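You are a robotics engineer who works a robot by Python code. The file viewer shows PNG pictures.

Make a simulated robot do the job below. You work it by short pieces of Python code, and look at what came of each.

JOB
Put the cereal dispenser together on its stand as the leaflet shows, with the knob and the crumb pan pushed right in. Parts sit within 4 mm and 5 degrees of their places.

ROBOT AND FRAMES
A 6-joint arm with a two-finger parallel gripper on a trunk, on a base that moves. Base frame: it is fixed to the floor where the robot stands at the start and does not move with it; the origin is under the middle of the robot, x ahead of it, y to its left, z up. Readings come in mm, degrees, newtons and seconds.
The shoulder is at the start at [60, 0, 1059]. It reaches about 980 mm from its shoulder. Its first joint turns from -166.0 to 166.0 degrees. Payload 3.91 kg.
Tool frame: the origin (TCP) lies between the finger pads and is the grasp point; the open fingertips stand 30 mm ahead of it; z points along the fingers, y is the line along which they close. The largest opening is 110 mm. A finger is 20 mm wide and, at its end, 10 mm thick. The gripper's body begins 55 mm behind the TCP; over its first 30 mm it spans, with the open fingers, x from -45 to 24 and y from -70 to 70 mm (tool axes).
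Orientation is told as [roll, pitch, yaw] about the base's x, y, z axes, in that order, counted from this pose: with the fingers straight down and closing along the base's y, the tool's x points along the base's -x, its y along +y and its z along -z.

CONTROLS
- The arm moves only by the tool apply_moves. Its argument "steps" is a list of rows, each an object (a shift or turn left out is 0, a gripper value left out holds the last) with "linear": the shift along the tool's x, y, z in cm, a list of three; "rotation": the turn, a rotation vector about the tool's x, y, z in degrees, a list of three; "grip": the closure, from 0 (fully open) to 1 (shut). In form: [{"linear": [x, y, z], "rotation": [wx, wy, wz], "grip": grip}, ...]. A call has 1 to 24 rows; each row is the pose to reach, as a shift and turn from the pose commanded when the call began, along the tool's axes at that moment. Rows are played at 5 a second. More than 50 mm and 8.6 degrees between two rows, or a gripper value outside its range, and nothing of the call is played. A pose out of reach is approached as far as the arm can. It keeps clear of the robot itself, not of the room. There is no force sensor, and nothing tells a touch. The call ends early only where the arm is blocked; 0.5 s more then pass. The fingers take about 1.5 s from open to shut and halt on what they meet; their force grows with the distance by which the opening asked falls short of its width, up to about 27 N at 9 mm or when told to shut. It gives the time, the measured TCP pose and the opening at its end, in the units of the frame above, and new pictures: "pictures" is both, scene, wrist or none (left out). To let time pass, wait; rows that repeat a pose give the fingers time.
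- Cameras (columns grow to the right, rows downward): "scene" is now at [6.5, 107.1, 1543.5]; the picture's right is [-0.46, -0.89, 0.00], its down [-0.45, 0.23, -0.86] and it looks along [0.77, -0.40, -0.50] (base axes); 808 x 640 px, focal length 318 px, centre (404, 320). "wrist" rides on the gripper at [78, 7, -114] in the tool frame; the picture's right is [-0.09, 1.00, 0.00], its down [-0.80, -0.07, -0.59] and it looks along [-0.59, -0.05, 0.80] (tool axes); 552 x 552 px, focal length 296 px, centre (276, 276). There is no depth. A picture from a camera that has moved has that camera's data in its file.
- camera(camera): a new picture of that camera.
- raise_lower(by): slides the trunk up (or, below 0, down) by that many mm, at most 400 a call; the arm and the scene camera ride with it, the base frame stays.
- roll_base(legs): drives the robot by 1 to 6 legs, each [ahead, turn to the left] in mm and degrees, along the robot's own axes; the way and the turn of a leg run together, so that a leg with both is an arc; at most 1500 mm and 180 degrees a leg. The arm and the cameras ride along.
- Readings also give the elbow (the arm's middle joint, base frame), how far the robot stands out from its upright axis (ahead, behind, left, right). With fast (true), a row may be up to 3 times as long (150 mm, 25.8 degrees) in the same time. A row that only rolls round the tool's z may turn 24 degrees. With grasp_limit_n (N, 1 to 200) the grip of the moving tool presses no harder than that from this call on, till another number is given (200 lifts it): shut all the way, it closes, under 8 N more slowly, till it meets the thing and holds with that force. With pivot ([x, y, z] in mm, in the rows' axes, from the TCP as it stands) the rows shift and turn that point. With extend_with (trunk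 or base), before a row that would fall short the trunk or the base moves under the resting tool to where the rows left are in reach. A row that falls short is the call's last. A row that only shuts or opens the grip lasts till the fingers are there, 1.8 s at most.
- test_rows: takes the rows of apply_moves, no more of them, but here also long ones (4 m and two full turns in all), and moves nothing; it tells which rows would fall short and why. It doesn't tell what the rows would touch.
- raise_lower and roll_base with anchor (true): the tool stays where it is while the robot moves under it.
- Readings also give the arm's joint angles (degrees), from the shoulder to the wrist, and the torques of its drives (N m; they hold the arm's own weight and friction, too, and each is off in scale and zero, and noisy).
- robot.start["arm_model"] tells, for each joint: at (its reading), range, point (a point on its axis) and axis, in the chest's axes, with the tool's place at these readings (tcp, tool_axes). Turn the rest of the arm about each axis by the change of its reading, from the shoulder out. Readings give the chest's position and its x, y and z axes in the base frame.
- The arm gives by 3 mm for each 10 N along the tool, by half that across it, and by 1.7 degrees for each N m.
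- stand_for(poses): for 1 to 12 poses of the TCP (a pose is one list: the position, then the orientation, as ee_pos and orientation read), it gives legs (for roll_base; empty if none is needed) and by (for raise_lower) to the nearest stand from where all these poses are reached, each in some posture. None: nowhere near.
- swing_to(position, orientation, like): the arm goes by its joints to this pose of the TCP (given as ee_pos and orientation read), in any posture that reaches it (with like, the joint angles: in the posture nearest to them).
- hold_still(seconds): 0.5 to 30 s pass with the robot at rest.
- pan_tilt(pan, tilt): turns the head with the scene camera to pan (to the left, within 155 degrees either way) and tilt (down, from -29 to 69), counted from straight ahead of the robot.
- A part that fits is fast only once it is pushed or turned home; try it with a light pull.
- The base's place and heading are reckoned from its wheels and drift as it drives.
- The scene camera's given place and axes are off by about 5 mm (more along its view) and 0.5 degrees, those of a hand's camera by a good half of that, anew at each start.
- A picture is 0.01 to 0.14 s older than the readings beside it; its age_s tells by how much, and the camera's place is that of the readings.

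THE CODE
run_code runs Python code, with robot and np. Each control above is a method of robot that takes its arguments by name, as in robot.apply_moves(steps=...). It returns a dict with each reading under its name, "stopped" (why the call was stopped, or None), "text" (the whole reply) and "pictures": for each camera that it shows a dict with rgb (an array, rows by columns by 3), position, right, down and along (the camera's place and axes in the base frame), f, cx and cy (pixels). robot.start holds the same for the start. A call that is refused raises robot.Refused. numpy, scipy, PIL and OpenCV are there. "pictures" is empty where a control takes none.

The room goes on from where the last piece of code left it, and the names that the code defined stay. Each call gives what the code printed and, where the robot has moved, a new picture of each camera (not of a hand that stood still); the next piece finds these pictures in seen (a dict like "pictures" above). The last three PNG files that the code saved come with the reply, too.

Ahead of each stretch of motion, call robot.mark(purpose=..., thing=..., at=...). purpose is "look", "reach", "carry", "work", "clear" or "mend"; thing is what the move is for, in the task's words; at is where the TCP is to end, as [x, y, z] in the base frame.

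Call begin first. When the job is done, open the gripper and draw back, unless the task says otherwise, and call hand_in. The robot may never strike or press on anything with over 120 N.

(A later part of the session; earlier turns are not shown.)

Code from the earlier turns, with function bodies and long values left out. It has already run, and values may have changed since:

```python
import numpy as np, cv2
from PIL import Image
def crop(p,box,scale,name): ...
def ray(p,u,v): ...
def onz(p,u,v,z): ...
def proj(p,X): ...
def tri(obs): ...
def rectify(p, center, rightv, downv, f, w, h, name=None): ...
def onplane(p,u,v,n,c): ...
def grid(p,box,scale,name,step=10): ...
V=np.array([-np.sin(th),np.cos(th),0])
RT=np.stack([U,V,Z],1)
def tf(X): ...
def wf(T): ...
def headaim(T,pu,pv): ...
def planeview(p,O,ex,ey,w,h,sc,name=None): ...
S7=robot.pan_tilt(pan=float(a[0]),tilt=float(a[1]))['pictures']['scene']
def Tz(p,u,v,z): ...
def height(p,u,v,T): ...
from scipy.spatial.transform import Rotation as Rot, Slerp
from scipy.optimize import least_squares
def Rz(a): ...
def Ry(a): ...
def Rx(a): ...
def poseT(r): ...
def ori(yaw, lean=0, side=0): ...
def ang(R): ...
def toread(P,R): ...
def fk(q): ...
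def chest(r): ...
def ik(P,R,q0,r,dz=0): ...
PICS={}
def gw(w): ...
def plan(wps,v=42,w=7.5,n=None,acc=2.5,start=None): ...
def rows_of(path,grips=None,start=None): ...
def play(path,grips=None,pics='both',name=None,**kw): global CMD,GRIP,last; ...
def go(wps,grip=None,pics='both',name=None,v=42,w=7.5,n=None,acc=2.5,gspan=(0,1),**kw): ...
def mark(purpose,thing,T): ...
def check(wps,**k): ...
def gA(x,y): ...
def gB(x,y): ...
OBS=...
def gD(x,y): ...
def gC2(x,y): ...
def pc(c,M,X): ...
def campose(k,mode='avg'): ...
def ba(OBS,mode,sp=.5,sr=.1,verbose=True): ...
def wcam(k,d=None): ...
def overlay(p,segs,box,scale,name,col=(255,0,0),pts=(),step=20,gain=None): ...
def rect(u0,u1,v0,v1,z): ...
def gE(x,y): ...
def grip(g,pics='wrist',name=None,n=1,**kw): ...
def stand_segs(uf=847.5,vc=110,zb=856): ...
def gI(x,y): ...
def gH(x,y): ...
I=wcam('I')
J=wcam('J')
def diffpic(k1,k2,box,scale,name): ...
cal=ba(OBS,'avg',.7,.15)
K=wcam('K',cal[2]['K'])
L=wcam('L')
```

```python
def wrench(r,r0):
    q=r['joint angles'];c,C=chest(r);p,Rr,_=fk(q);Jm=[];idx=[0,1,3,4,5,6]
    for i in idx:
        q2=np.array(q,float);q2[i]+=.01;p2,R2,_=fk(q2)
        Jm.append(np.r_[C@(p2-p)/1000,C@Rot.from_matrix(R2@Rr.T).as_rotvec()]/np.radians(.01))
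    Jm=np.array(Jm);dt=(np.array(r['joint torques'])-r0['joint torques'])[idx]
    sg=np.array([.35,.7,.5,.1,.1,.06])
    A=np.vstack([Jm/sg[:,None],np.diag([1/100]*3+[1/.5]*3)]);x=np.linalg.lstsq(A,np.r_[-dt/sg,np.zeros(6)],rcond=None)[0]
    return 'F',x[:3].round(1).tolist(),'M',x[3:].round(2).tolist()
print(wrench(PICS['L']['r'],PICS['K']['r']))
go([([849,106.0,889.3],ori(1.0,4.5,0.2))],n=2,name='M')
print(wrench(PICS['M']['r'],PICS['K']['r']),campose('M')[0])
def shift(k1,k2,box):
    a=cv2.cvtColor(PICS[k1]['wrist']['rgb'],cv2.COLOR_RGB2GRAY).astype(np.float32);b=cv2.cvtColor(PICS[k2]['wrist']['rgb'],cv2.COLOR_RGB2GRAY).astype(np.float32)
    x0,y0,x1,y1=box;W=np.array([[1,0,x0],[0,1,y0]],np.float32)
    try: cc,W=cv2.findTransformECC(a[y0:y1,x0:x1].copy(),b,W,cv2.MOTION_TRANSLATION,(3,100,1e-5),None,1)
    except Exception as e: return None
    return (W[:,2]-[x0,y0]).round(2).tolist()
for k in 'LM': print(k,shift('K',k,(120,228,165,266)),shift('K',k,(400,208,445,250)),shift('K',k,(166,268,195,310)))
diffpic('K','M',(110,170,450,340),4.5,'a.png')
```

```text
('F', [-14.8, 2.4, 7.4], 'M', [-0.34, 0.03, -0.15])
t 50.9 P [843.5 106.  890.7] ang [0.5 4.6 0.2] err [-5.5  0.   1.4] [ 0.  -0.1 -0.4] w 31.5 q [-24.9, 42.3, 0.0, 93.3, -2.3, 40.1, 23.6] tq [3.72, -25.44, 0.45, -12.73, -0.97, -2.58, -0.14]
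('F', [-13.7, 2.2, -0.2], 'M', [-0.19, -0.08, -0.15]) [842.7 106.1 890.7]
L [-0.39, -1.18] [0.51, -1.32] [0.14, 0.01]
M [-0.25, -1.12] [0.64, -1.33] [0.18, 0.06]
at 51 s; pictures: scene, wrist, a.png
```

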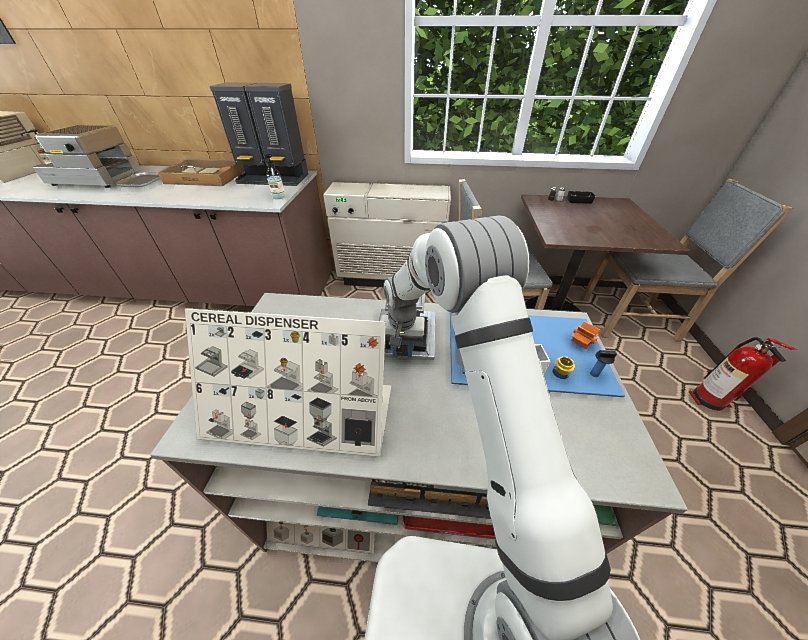

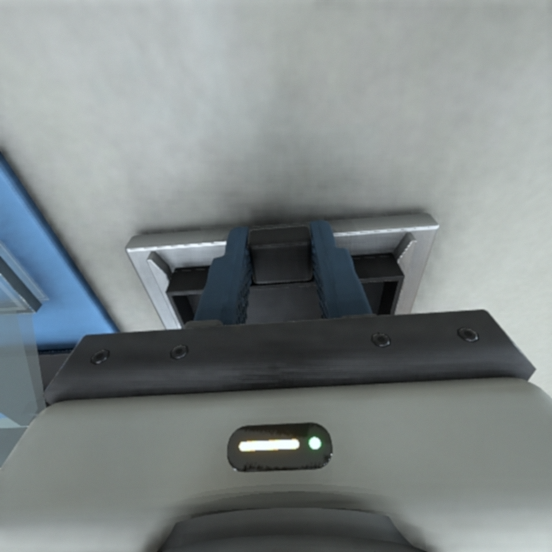

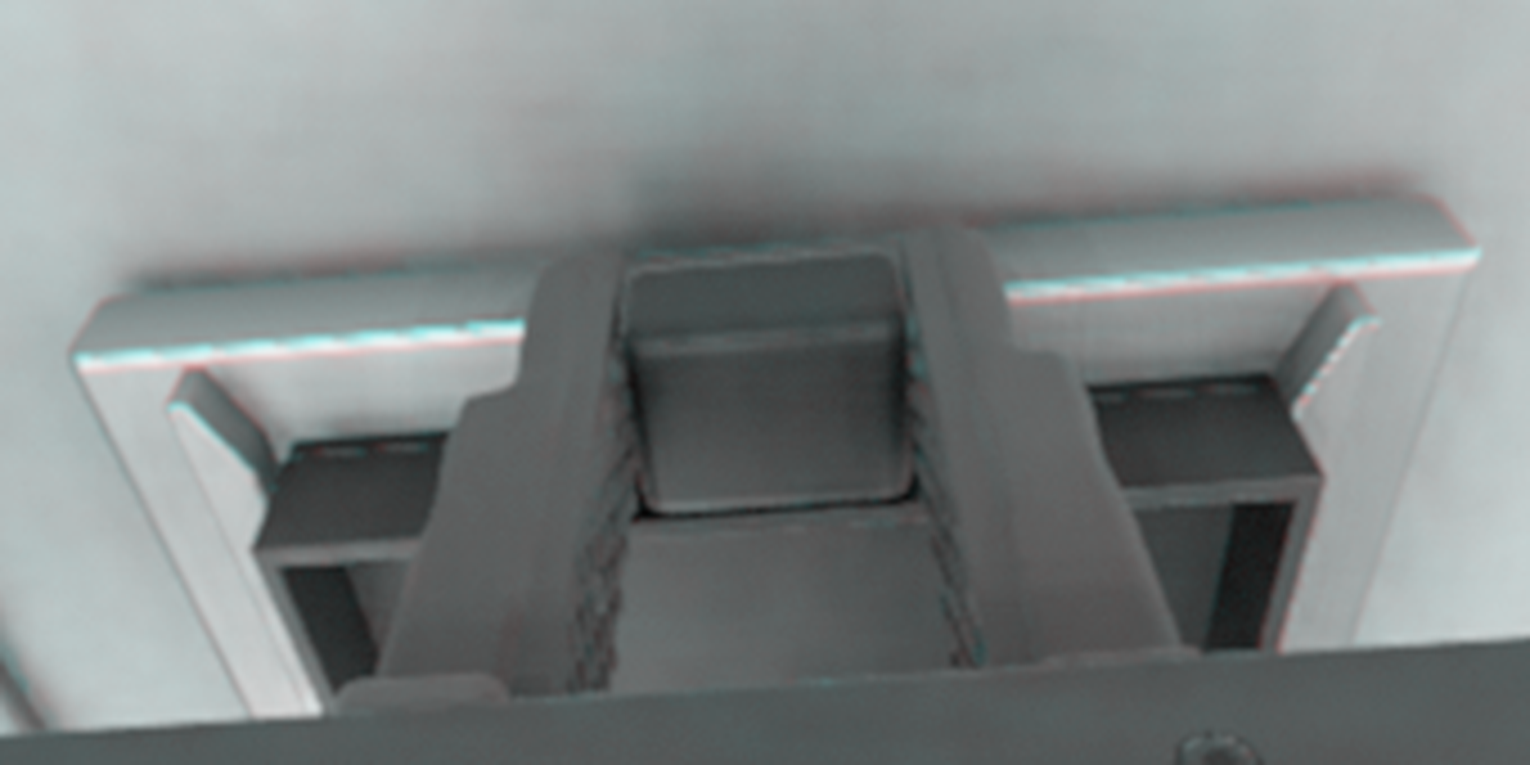

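```python
go([([839.8,105.7,889.4],ori(1.0,4.5,0.2))],n=3,name='N')
print(wrench(PICS['N']['r'],PICS['K']['r']),campose('N')[0])
for k in 'N': print(k,shift('K',k,(120,228,165,266)),shift('K',k,(400,208,445,250)),shift('K',k,(166,268,195,310)))
```

```text
t 51.8 P [839.1 105.9 891.5] ang [0.9 4.8 0.3] err [-0.7  0.2  2.1] [ 0.1 -0.3 -0.1] w 31.5 q [-24.9, 41.6, 0.0, 94.5, -2.3, 39.4, 23.4] tq [0.73, -23.79, 0.77, -7.73, -0.04, -0.18, 0.02]
('F', [-0.8, 1.8, -0.9], 'M', [-0.26, -0.15, 0.0]) [838.1 106.  891.4]
N [3.9, 3.01] [1.1, 3.96] [0.38, -0.08]
at 52 s; pictures: scene, wrist
```

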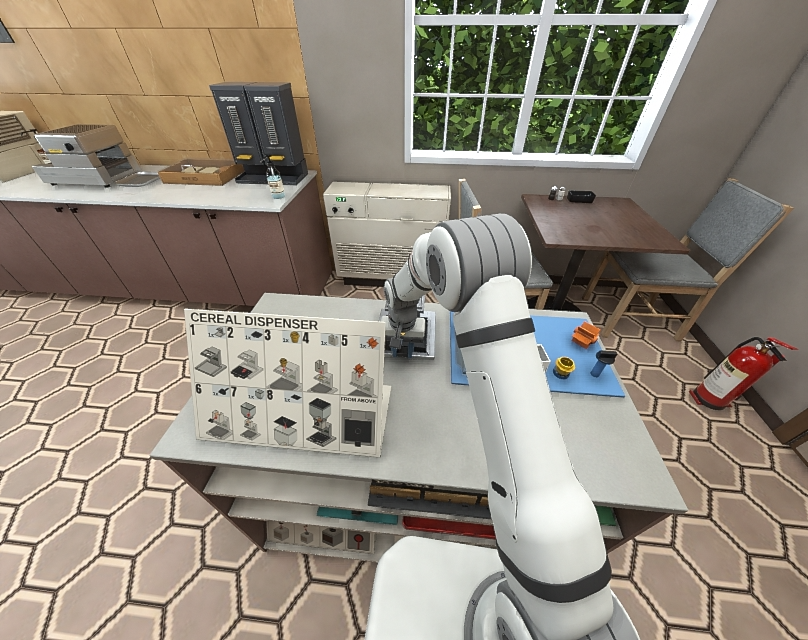

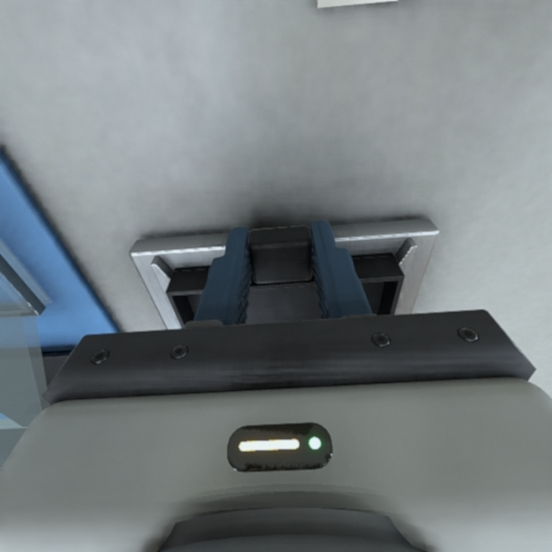

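```python
go([([853,106.0,889.0],ori(1.0,4.5,0.2))],n=5,name='O')
print(wrench(PICS['O']['r'],PICS['K']['r']),campose('O')[0])
for k in 'O': print(k,shift('K',k,(120,228,165,266)),shift('K',k,(400,208,445,250)),shift('K',k,(166,268,195,310)))
rectify(PICS['O']['scene'],wf([900,100,880]),-V,None,3000,900,800,'b.png');
```

```text
t 53.2 P [844.8 105.5 890.5] ang [0.5 4.  0.1] err [-8.2 -0.5  1.5] [-0.1  0.5 -0.5] w 31.4 q [-24.7, 42.8, 0.0, 92.2, -2.2, 41.3, 23.4] tq [3.46, -25.36, 0.38, -15.81, -0.94, -4.1, -0.29]
('F', [-21.6, -1.1, 1.8], 'M', [-0.29, -0.35, -0.3]) [845.  105.5 890.9]
O [2.71, -1.4] [3.86, -1.64] [0.61, -0.24]
at 53 s; pictures: scene, wrist, b.png
```

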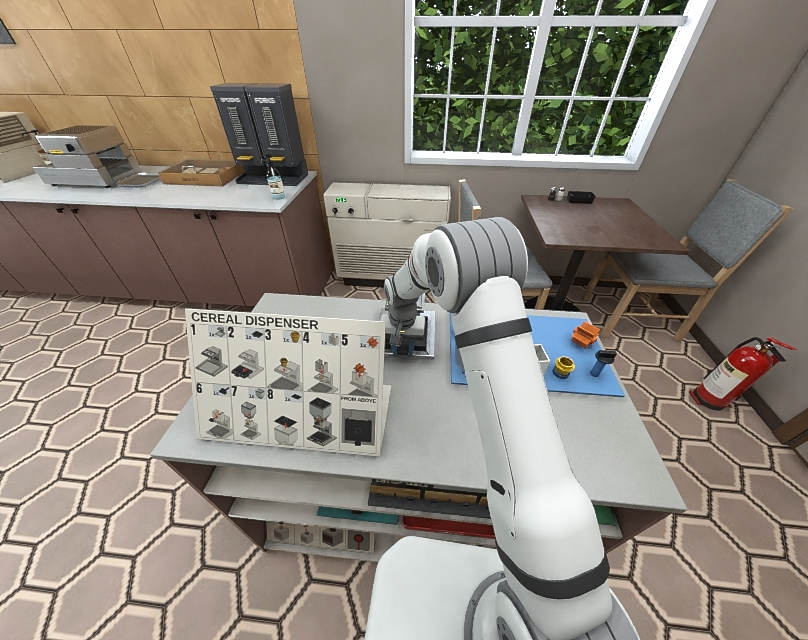

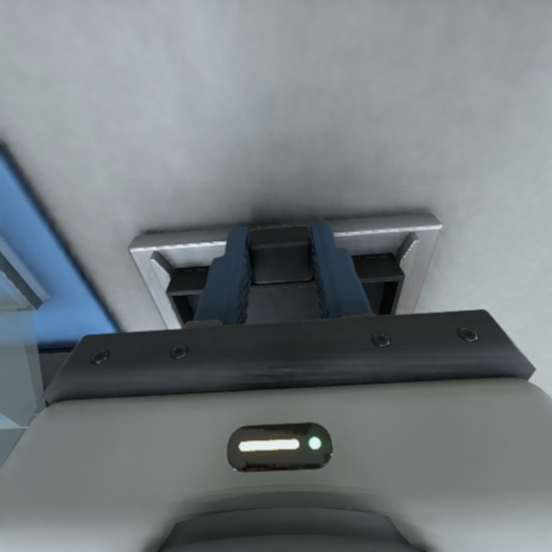

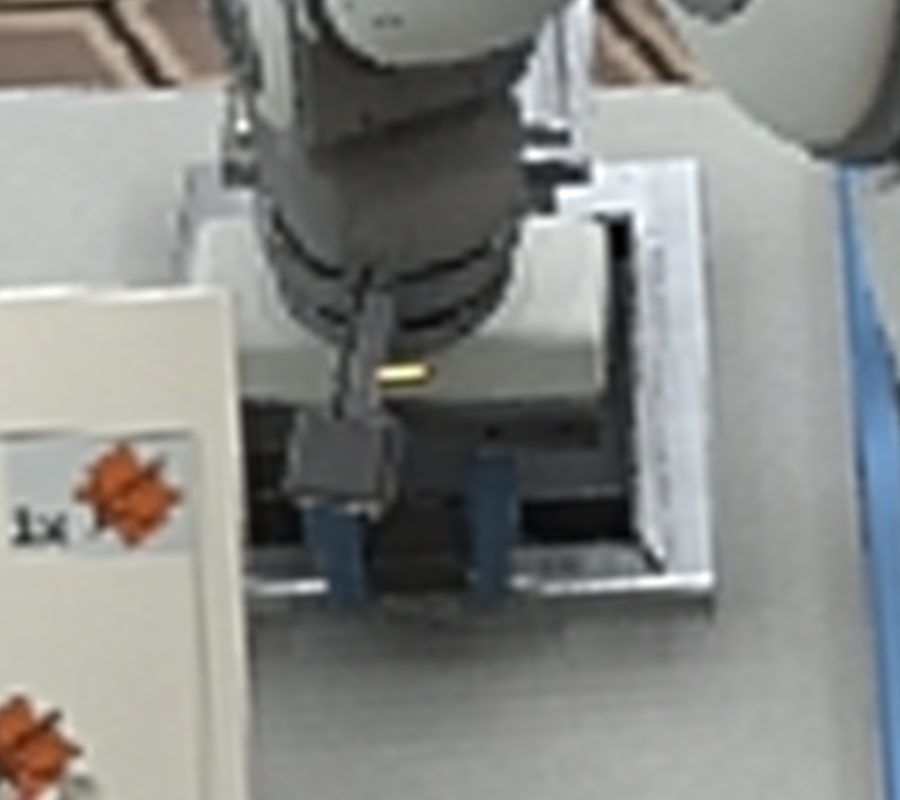

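```python
mark('clear','crumb pan',[862,95,1085])
Ra=ori(1.0,4.5,0.2)
play([(np.array([847,106,889.3]),Ra),(np.array([844.2,106,889.5]),Ra)],None,None)
grip(gw(50),pics=None)
go([([836,105,905],ori(1,4.5)),([826,102,990],ori(0,3)),([862,95,1085],ori(0,0))],grip=gw(80),gspan=(.3,1),name='P',v=35)
Pc=wcam('P')
overlay(Pc,[],(130,90,460,340),4.5,'a.png')
rectify(PICS['P']['scene'],wf([900,100,880]),-V,None,3000,900,800,'b.png');
```

```text
t 53.8 P [844.6 106.4 890.3] ang [0.6 4.6 0. ] err [0.4 0.4 0.8] [-0.2 -0.1 -0.4] w 31.5 q [-24.8, 42.3, 0.0, 93.2, -2.5, 40.2, 23.6] tq [-0.45, -24.45, 0.53, -7.39, 0.1, -0.45, -0.07]
t 54.6 P [845.  107.  890.2] ang [0.7 4.6 0.6] err [0.8 1.  0.7] [ 0.4 -0.1 -0.2] w 50.4 q [-24.7, 42.2, 0.0, 93.3, -1.8, 40.0, 22.9] tq [0.01, -24.08, 0.46, -6.77, 0.03, -0.14, -0.04]
t 56.8 P [ 863.1   96.5 1086.7] ang [-0.2  0.2 -0.1] err [1.1 1.5 1.7] [-0.1 -0.2 -0.2] w 80.4 q [-22.8, 32.9, 0.0, 76.2, -0.1, 70.7, 20.6] tq [-0.11, -22.57, 0.68, -8.4, 0.01, -0.11, 0.08]
at 57 s; pictures: scene, wrist, a.png, b.png
```

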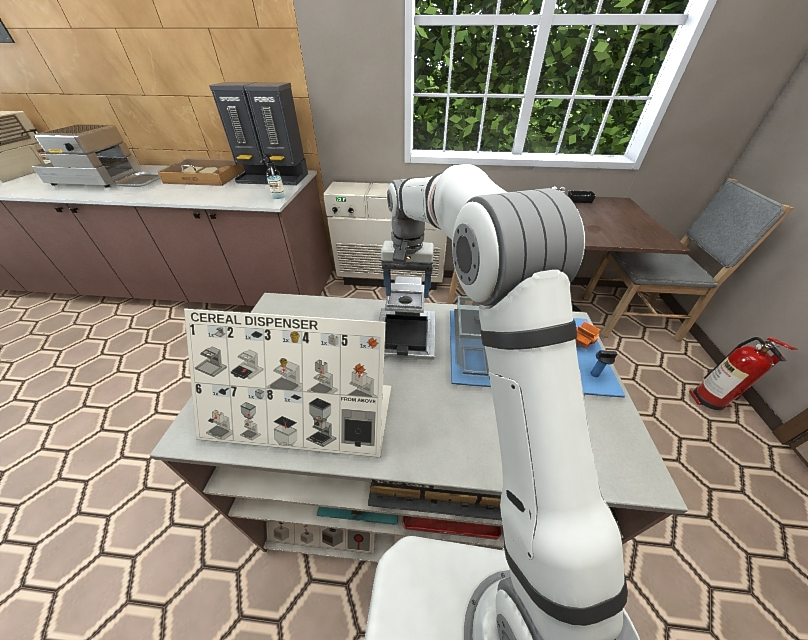

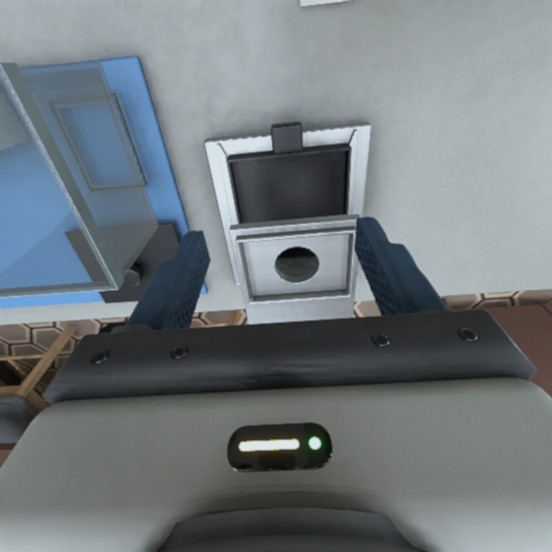

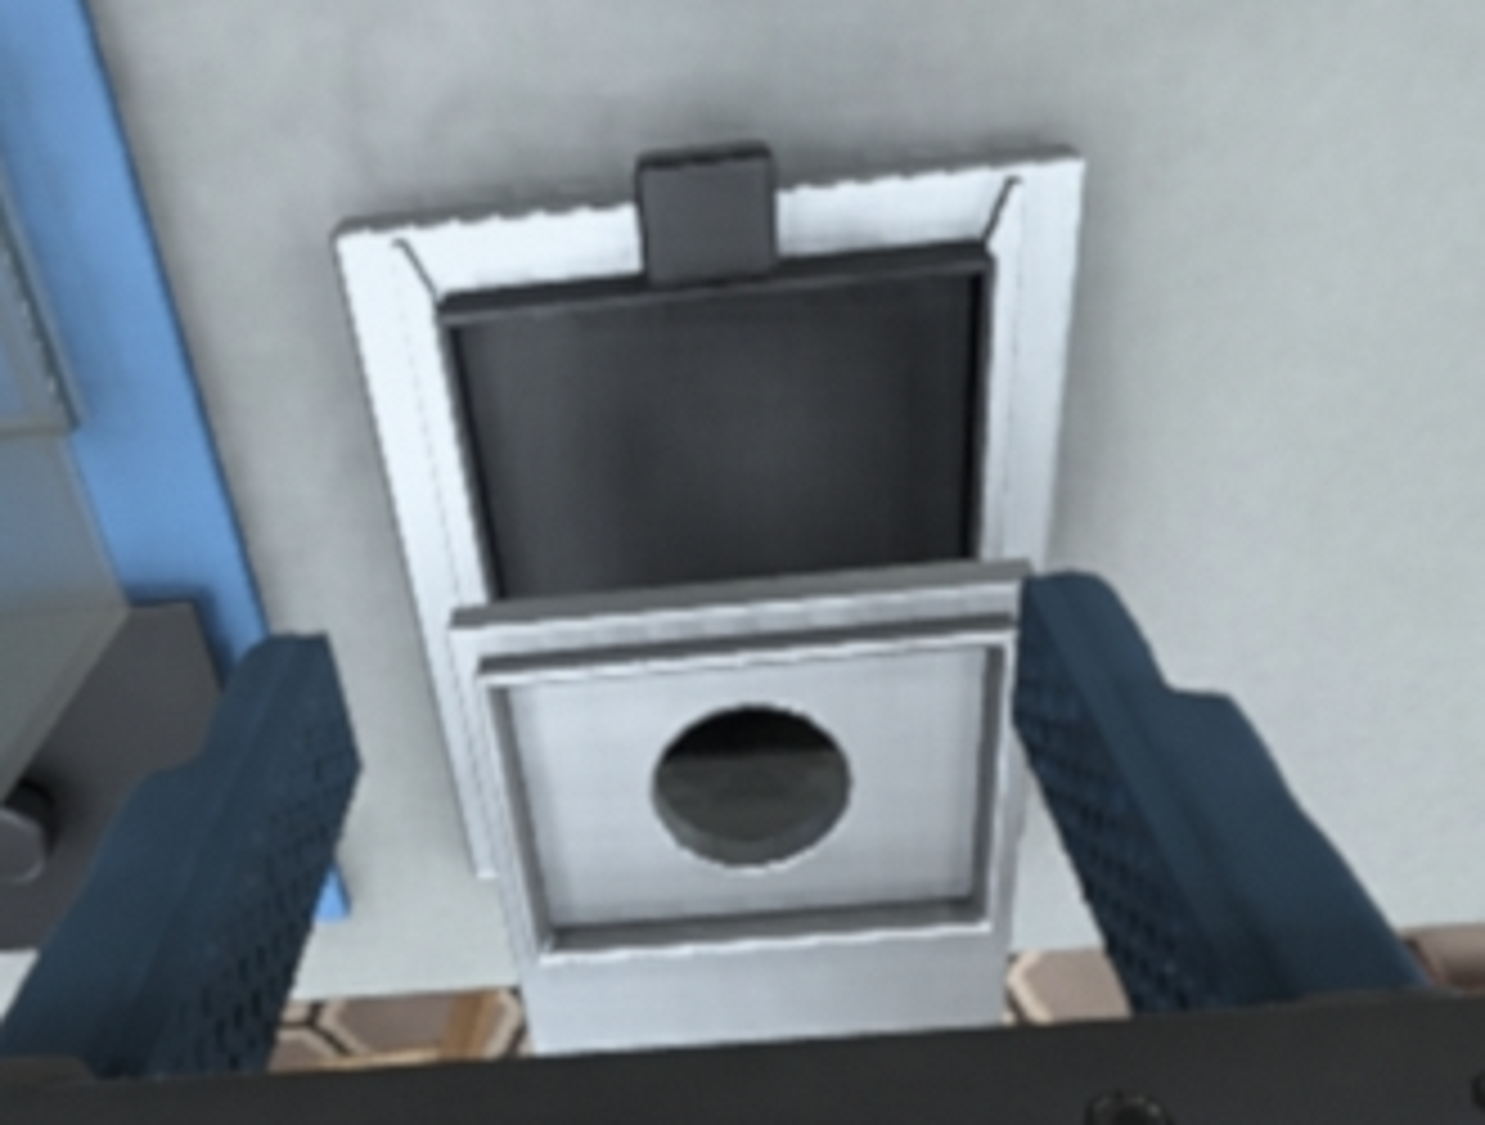

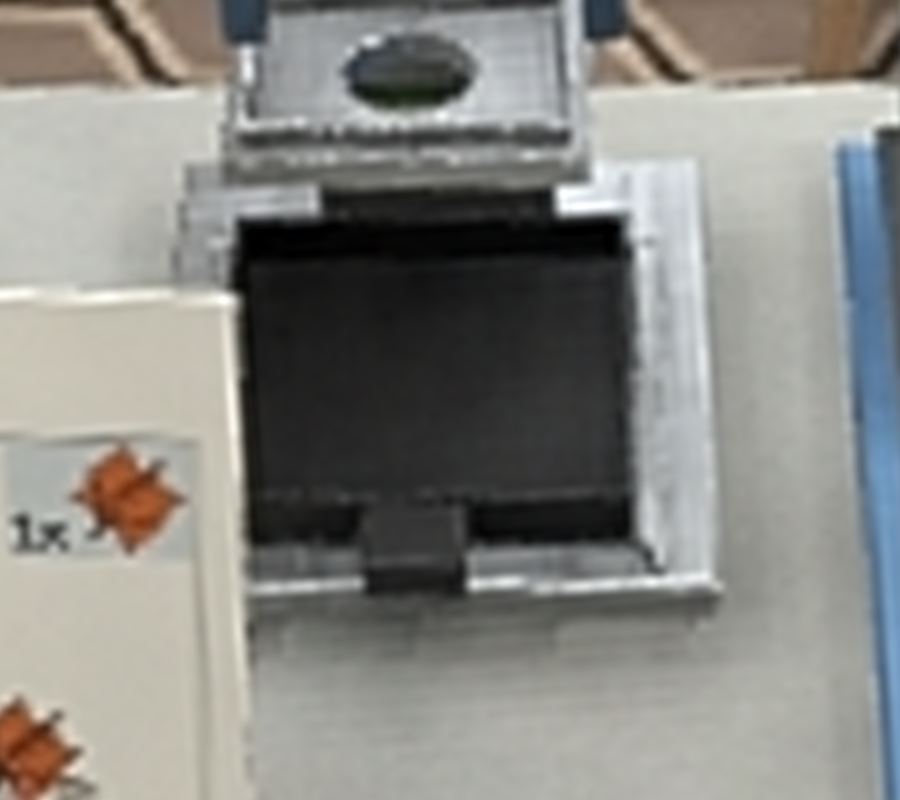

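```python
from scipy.ndimage import map_coordinates, gaussian_filter
def WC_(k): return wcam(k,cal[2].get(k))
def gP(x,y): return (130+x/4.5,90+y/4.5)
print([Tz(Pc,*gP(*q),855) for q in [(333,236),(1085,156),(478,877)]],[Tz(Pc,*gP(*q),877) for q in [(439,316),(993,258)]])
for z in (980,985,990):
    print(z,[Tz(Pc,*gP(*q),z)[:2] for q in [(653,785),(851,777),(752,704),(752,868),(450,628),(1028,582),(556,930),(975,902)]],[Tz(Pc,*gP(*q),z+7)[:2] for q in [(492,688),(1003,644),(546,950),(985,921)]])
def circ(c,r,a0=0,a1=360,n=36,e1=(1,0,0),e2=(0,1,0)):
    a=np.radians(np.linspace(a0,a1,n));return np.array(c,float)+r*(np.outer(np.cos(a),e1)+np.outer(np.sin(a),e2))
def line(a,b,t0=.1,t1=.9,n=12): return np.array(a,float)+np.outer(np.linspace(t0,t1,n),np.array(b,float)-a)
def segs(cs): return [(c[i],c[i+1]) for c in cs for i in range(len(c)-1)]
def projT(p,X): return proj(p,np.array(X)@RT.T)
def fitedges(model,x0,sig,cams,rad=(3,2,1.5),verbose=True,chan=None):
    # model(x)-> list of (camname,curve)
    x=np.array(x0,float);sig=np.array(sig,float);ims={k:gaussian_filter(p['rgb'].astype(float),(.5,.5,0)) for k,p in cams.items()}
    for r_ in rad:
        data=[]
        for k,c in model(x):
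            q=projT(cams[k],c);t=np.gradient(q,axis=0);t/=np.linalg.norm(t,axis=1)[:,None]+1e-9;nn=np.stack([-t[:,1],t[:,0]],1)
            ss=np.arange(-r_,r_+.01,.1);g=0
            def samp(off,ta):
                S=q[:,None]+nn[:,None]*(ss+off)[None,:,None]+t[:,None]*ta
                return np.stack([map_coordinates(ims[k][...,ch],[S[...,1]-.5,S[...,0]-.5],order=1,mode='nearest') for ch in range(3)],-1)
            for ta in (-1,0,1): g=g+samp(.6,ta)-samp(-.6,ta)
            m=np.linalg.norm(g,axis=-1)/3 if chan is None else np.abs(g@np.array(chan))/3
            j=m.argmax(1);ok=(j>0)&(j<len(ss)-1)&(m.max(1)>4)&(q>2).all(1)&(q<np.array(ims[k].shape[1::-1])-2).all(1)
            data.append((q+nn*ss[j][:,None],nn,ok))
        def f(y):
            return np.concatenate([(((projT(cams[k],c)-e)*nn).sum(1))[ok]/.4 for (k,c),(e,nn,ok) in zip(model(y),data)]+[(y-x0)/sig])
        o=least_squares(f,x,loss='cauchy',f_scale=1.5);x=o.x
    if verbose:
        res=f(x)[:-len(x)]*.4;print('fit',x.round(2).tolist(),'med res',np.median(np.abs(res)).round(2),'n',len(res),'/',sum(len(d[2]) for d in data))
    return x
def tile(names,out):
    ims=[Image.open(n) for n in names];Wd=sum(i.width for i in ims);Hh=max(i.height for i in ims);o=Image.new('RGB',(Wd,Hh));x=0
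    for i in ims: o.paste(i,(x,0));x+=i.width
    o.save(out)
def show(cams,curves,T,half,out,size=500,gain=None):
    ns=[]
    for k,p in cams.items():
        q=projT(p,[T])[0];d=(wf(T)-p['position'])@p['along'];h=int(half*p['f']/d)
        box=(int(q[0])-h,int(q[1])-h,int(q[0])+h,int(q[1])+h)
        cs=[c for kk,c in curves if kk==k or kk is None]
        overlay(p,segs(cs),box,size/(2*h),'/tmp/_%s.png'%k,gain=gain);ns.append('/tmp/_%s.png'%k)
    tile(ns,out)
cams={k:WC_(k) for k in 'AB'}
def spm(x):
    u,v,zt,ri,ro,zf,rf=x
    return [('A',circ([u,v,zt],ri)),('B',circ([u,v,zt],ri)),('A',circ([u,v,zt],ro,100,260,16)),('B',circ([u,v,zt],ro,-20,130,16)),('A',circ([u,v,zf],rf,60,300,24)),('B',circ([u,v,zf],rf,-60,180,24))]
xs=fitedges(spm,[828.8,-325.3,891.8,14.5,17.5,882,23],[3,3,3,2,2,4,2],cams)
cams.update(C=WC_('C'),S7=S7)
show(cams,[(None,circ([xs[0],xs[1],z],r_)) for z,r_ in [(xs[2],xs[3]),(xs[2],xs[4]),(xs[5],xs[6])]],[828,-325,875],42,'a.png',450)
show(cams,[],[828,-325,875],42,'b.png',450)
```

```text
[array([850.3,  17.4, 855. ]), array([848.9, 195.2, 855. ]), array([1046.7,   19. ,  855. ])] [array([865.2,  43.1, 877. ]), array([863.9, 170.4, 877. ])]
980 [array([930.6,  86.8]), array([932.3, 125.7]), array([913.9, 107.1]), array([953.2, 105.3]), array([892.9,  53.2]), array([893.2, 157.2]), array([966.1,  62.7]), array([966.6, 151.7])] [array([902. ,  60.1]), array([901.4, 151.9]), array([965.5,  61.1]), array([966. , 152.4])]
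985 [array([927.2,  87.1]), array([928.9, 125.1]), array([910.9, 106.9]), array([949.3, 105.2]), array([890.3,  54.3]), array([890.7, 155.9]), array([961.9,  63.6]), array([962.4, 150.5])] [array([899.2,  61. ]), array([898.6, 150.6]), array([961.1,  62. ]), array([961.6, 151.1])]
990 [array([923.8,  87.4]), array([925.4, 124.5]), array([907.8, 106.8]), array([945.3, 105. ]), array([887.8,  55.3]), array([888.1, 154.6]), array([957.7,  64.4]), array([958.1, 149.3])] [array([896.3,  62. ]), array([895.7, 149.4]), array([956.8,  62.9]), array([957.3, 149.9])]
fit [829.32, -325.74, 893.72, 15.28, 15.42, 882.5, 23.91] med res 0.2 n 152 / 152
at 57 s; pictures: _C.png, _S7.png, b.png
```

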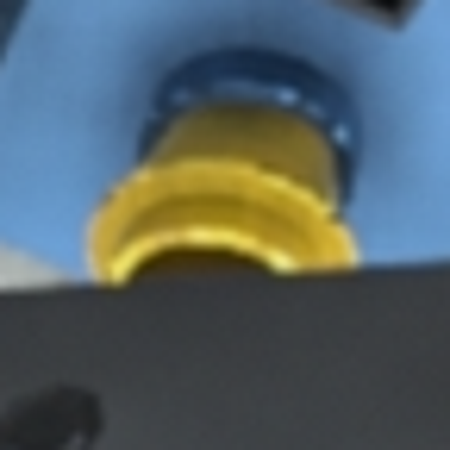

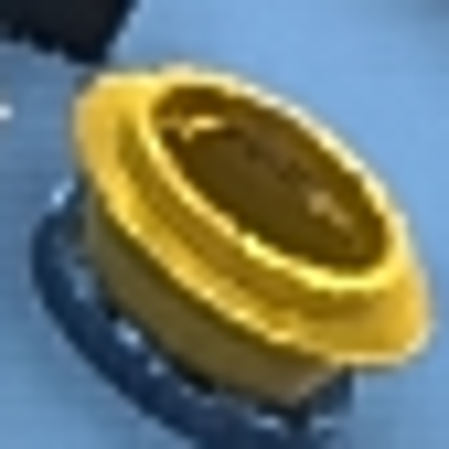

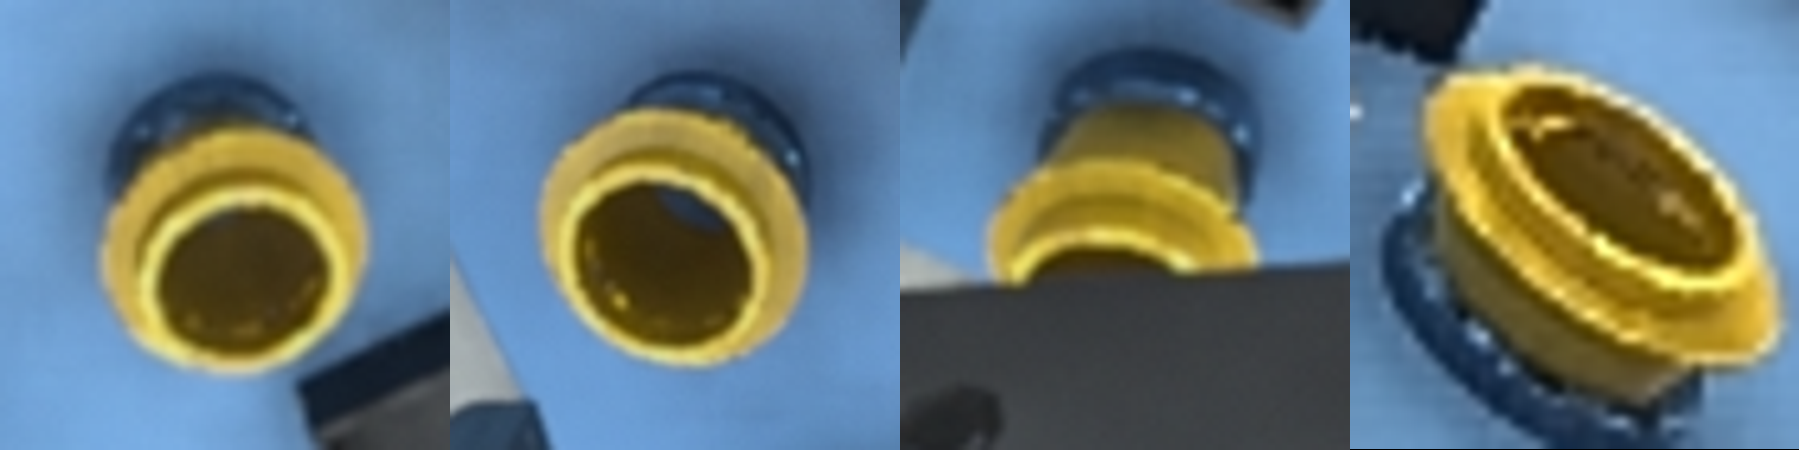

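```python
def show(cams,curves,T,half,out,size=500,gain=None):
    ns=[]
    for k,p in cams.items():
        q=projT(p,[T])[0];d=(wf(T)-p['position'])@p['along'];h=int(half*p['f']/d)
        box=(int(q[0])-h,int(q[1])-h,int(q[0])+h,int(q[1])+h)
        cs=[c for kk,c in curves if kk==k or kk is None]
        overlay(p,segs(cs),box,size/(2*h),'/tmp/_%s.bmp'%k,gain=gain);ns.append('/tmp/_%s.bmp'%k)
    tile(ns,out)
CMD=list(campose('P'))
mark('reach','spout',[829,-326,916])
go([([845,-160,1088],ori(0)),([832,-300,1030],ori(0)),([829.3,-325.7,950],ori(0))],grip=gw(58),name='Q')
cams={k:WC_(k) for k in 'ABQ'}
def spm(x):
    u,v,zt,ri,zf,rf=x
    return [(k,circ([u,v,zt],ri)) for k in 'ABQ']+[('A',circ([u,v,zf],rf,60,300,24)),('B',circ([u,v,zf],rf,-60,180,24)),('Q',circ([u,v,zf],rf,90,270,24))]
xs=fitedges(spm,[829.3,-325.7,893.7,15.3,882.5,24],[3,3,3,2,4,2],cams)
show({'Q':cams['Q']},[(None,circ([xs[0],xs[1],z],r_)) for z,r_ in [(xs[2],xs[3]),(xs[2],18.3),(xs[4],xs[5])]],[828,-325,875],42,'a.png',900)
overlay(cams['Q'],[],(100,120,552,340),3.2,'b.png')
```

```text
t 60.7 P [ 827.1 -325.   948. ] ang [-0.1  0.1  0.2] err [-2.2  0.7 -2. ] [ 0.2 -0.1 -0. ] w 57.5 q [18.8, 36.7, 0.0, 92.8, 0.3, 50.5, -21.3] tq [-0.23, -22.83, 0.67, -7.79, -0.03, 0.03, 0.02]
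fit [828.88, -325.66, 892.65, 15.39, 881.51, 23.91] med res 0.41 n 178 / 180
at 61 s; pictures: scene, wrist, a.png, b.png
```

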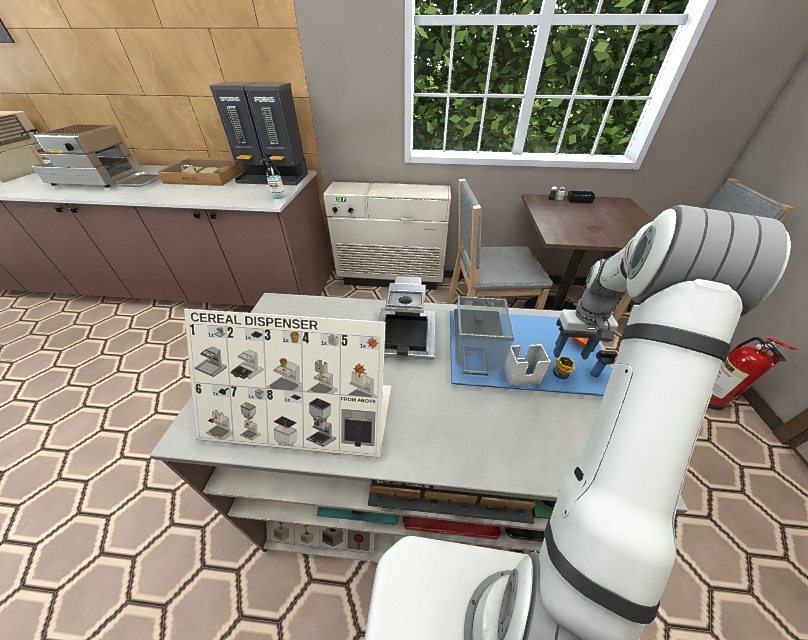

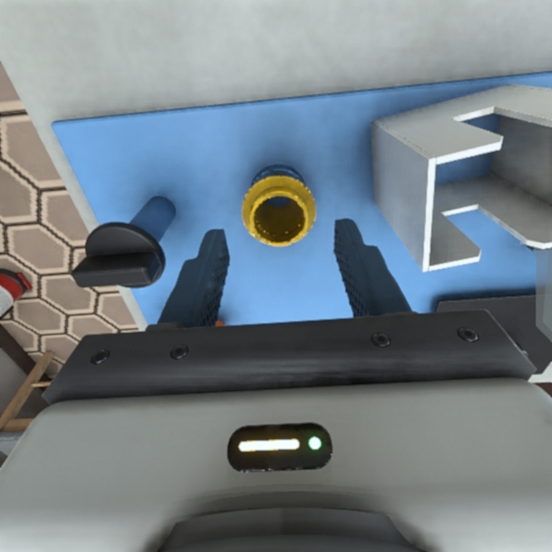

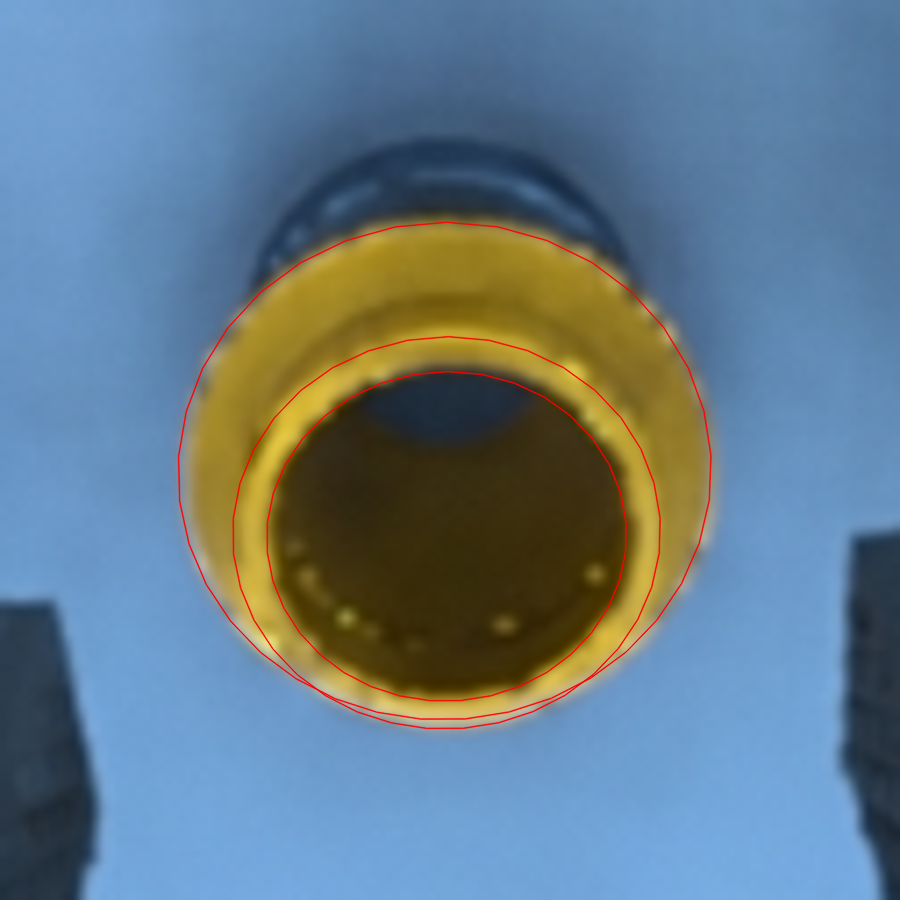

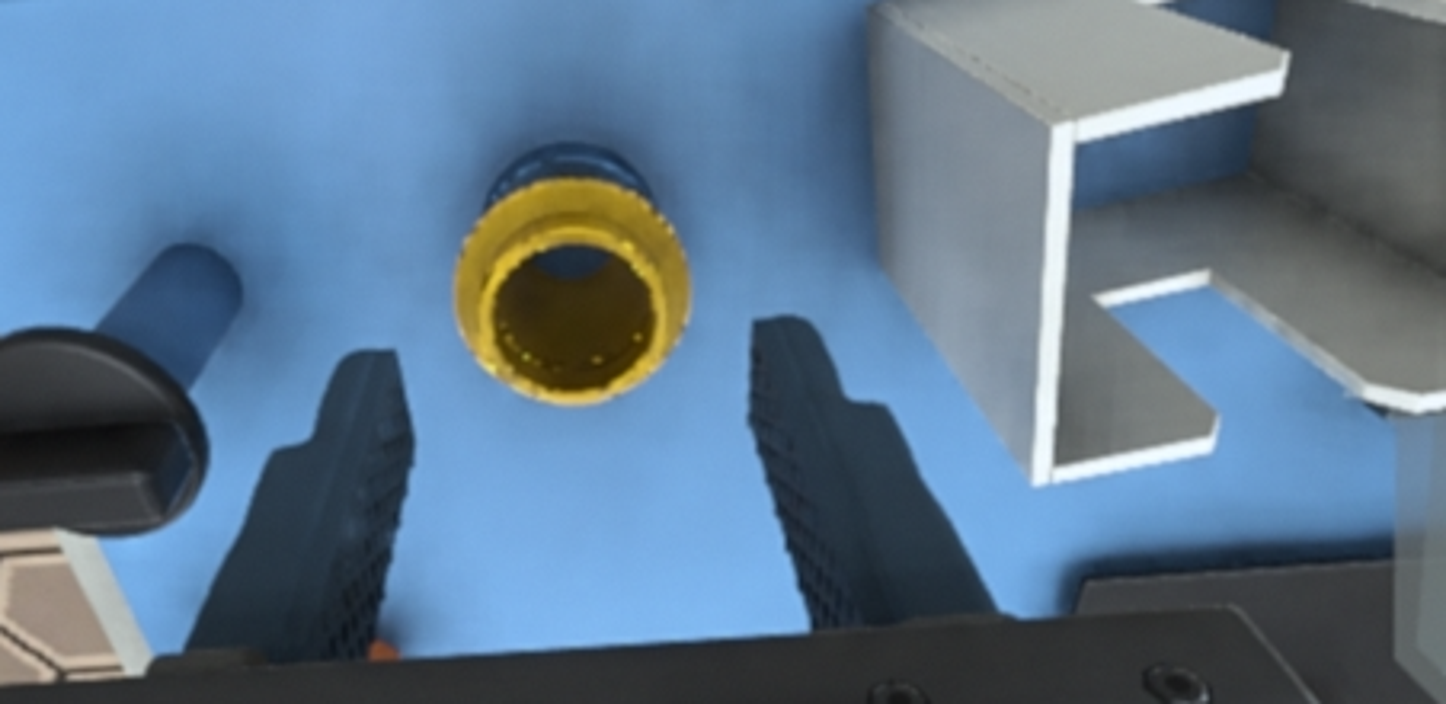

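```python
CMD=list(campose('Q'))
go([([828.4,-325.4,914.7],ori(0))],v=14,pics=None)
grip(1.0,name='R')
mark('carry','spout',[928.7,106.1,1018])
go([([828.4,-325.4,960],ori(0))],v=20,name='R2')
overlay(WC_('R'),[],(200,190,360,330),5,'/tmp/a.bmp');overlay(WC_('R2'),[],(200,190,360,330),5,'/tmp/b.bmp');tile(['/tmp/a.bmp','/tmp/b.bmp'],'a.png')
```

```text
t 62.0 P [ 828.6 -327.2  914.6] ang [-0.1  0.1  0.2] err [ 0.2 -1.8 -0.1] [ 0.2 -0.1 -0. ] w 57.5 q [18.9, 39.6, 0.0, 93.7, 0.3, 46.8, -21.5] tq [-0.07, -23.18, 0.58, -6.71, 0.0, -0.12, 0.08]
t 63.5 P [ 828.2 -325.9  913.8] ang [-0.1  0.1  0. ] err [-0.2 -0.5 -0.9] [-0.  -0.1 -0. ] w 42.7 q [18.8, 39.5, 0.0, 93.8, 0.0, 46.6, -21.2] tq [0.22, -23.45, 0.7, -6.78, -0.01, -0.03, 0.01]
t 64.8 P [ 828.7 -327.3  959.5] ang [-0.1  0.1 -0.1] err [ 0.3 -1.9 -0.5] [-0.1 -0.1 -0.1] w 42.7 q [18.9, 35.8, 0.0, 92.5, 0.0, 51.6, -21.3] tq [-0.18, -22.79, 0.51, -8.2, -0.07, 0.06, 0.08]
at 65 s; pictures: scene, wrist, a.png
```

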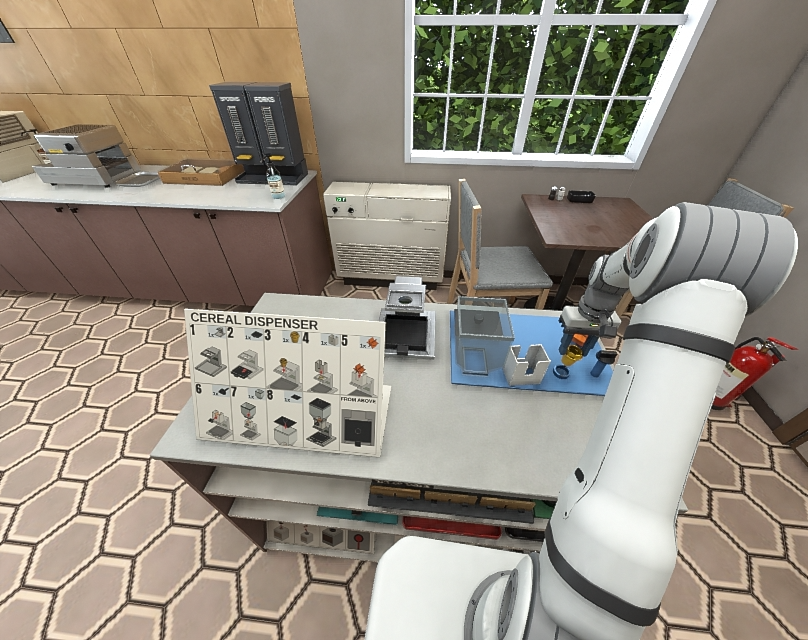

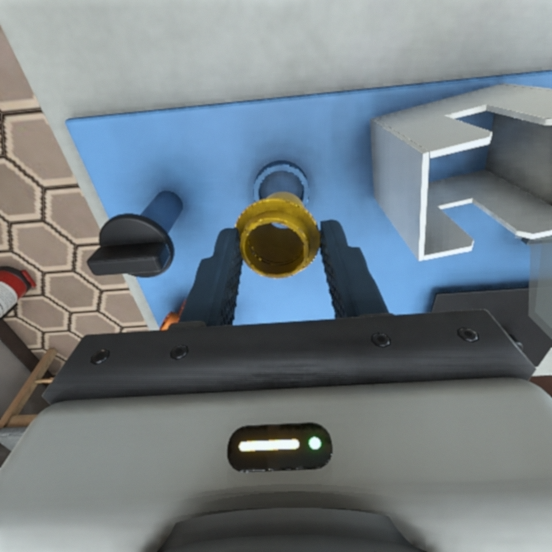

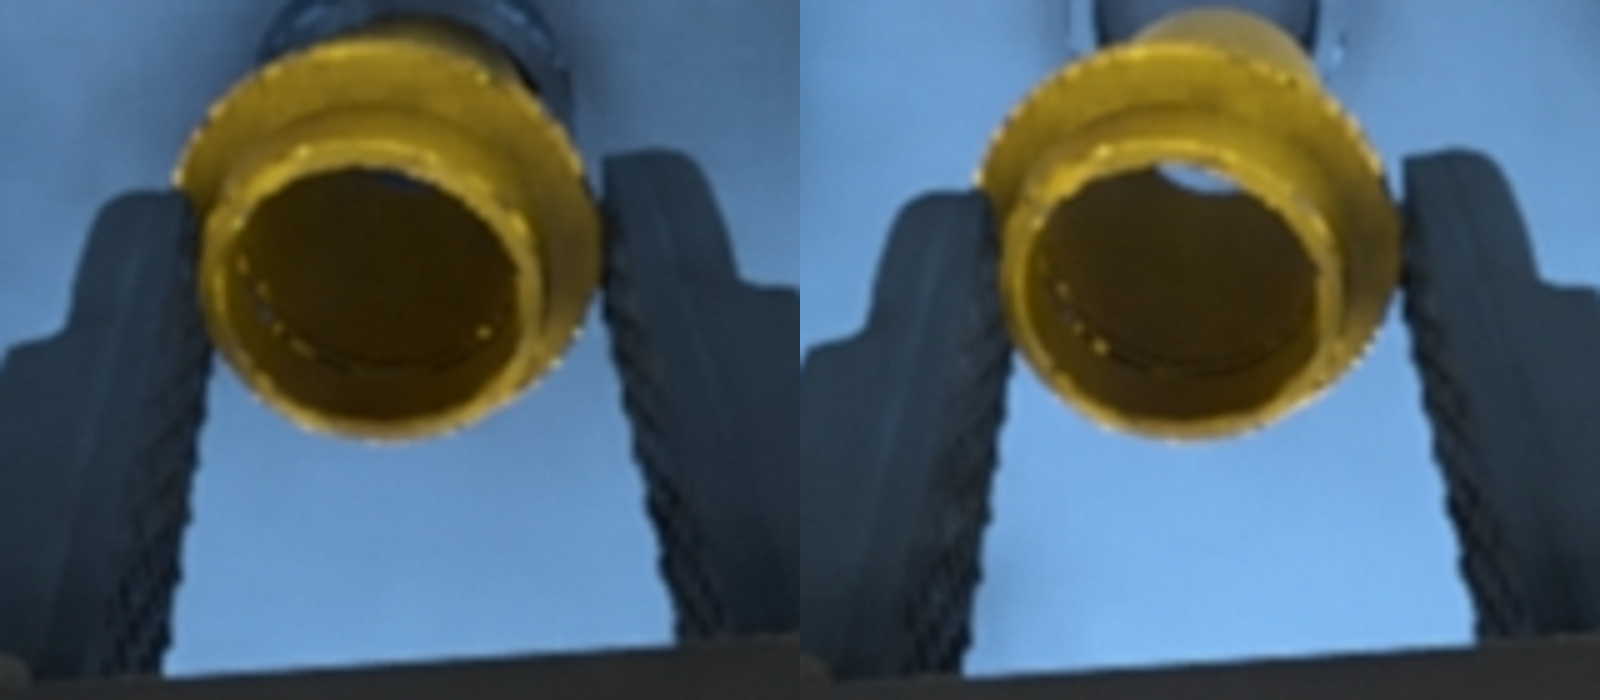

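```python
R2=WC_('R2');P2,RR2=campose('R2')
def spc(x):
    u,v,z,a,b=x[:5];Rr=Rx(a)@Ry(b);c=np.array([u,v,z]);e1,e2,e3=Rr.T
    return c,e1,e2,e3
def spm2(x):
    c,e1,e2,e3=spc(x);h=x[5]
    return [('R2',circ(c,23.9,130,250,20,e1,e2)),('R2',circ(c,23.9,20,60,8,e1,e2)),('R2',circ(c+h*e3,15.2,90,240,24,e1,e2)),('R2',circ(c+h*e3,18.0,-50,20,12,e1,e2))]
xs2=fitedges(spm2,[829,-324.8,929,9,0,10.5],[3,3,3,6,6,1],{'R2':R2},rad=(4,3,2,1.5))
c,e1,e2,e3=spc(xs2)
print(RR2.T@(c-P2),RR2.T@e3*100,P2)
show({'R2':R2},[(None,circ(c,23.9,0,360,60,e1,e2)),(None,circ(c+xs2[5]*e3,15.2,0,360,60,e1,e2)),(None,circ(c+xs2[5]*e3,18,0,360,60,e1,e2)),(None,circ(c-36*e3,13.5,0,360,60,e1,e2))],c,40,'a.png',900)
rectify(PICS['R2']['scene'],wf([829,-326,925]),-V,None,6000,900,900,'b.png');
```

```text
fit [829.93, -329.29, 926.53, 7.81, -2.63, 10.07] med res 0.31 n 55 / 64
[-1.5 -2.  32.3] [  4.4 -13.7 -99. ] [ 828.4 -327.3  958.8]
at 65 s; pictures: a.png, b.png
```

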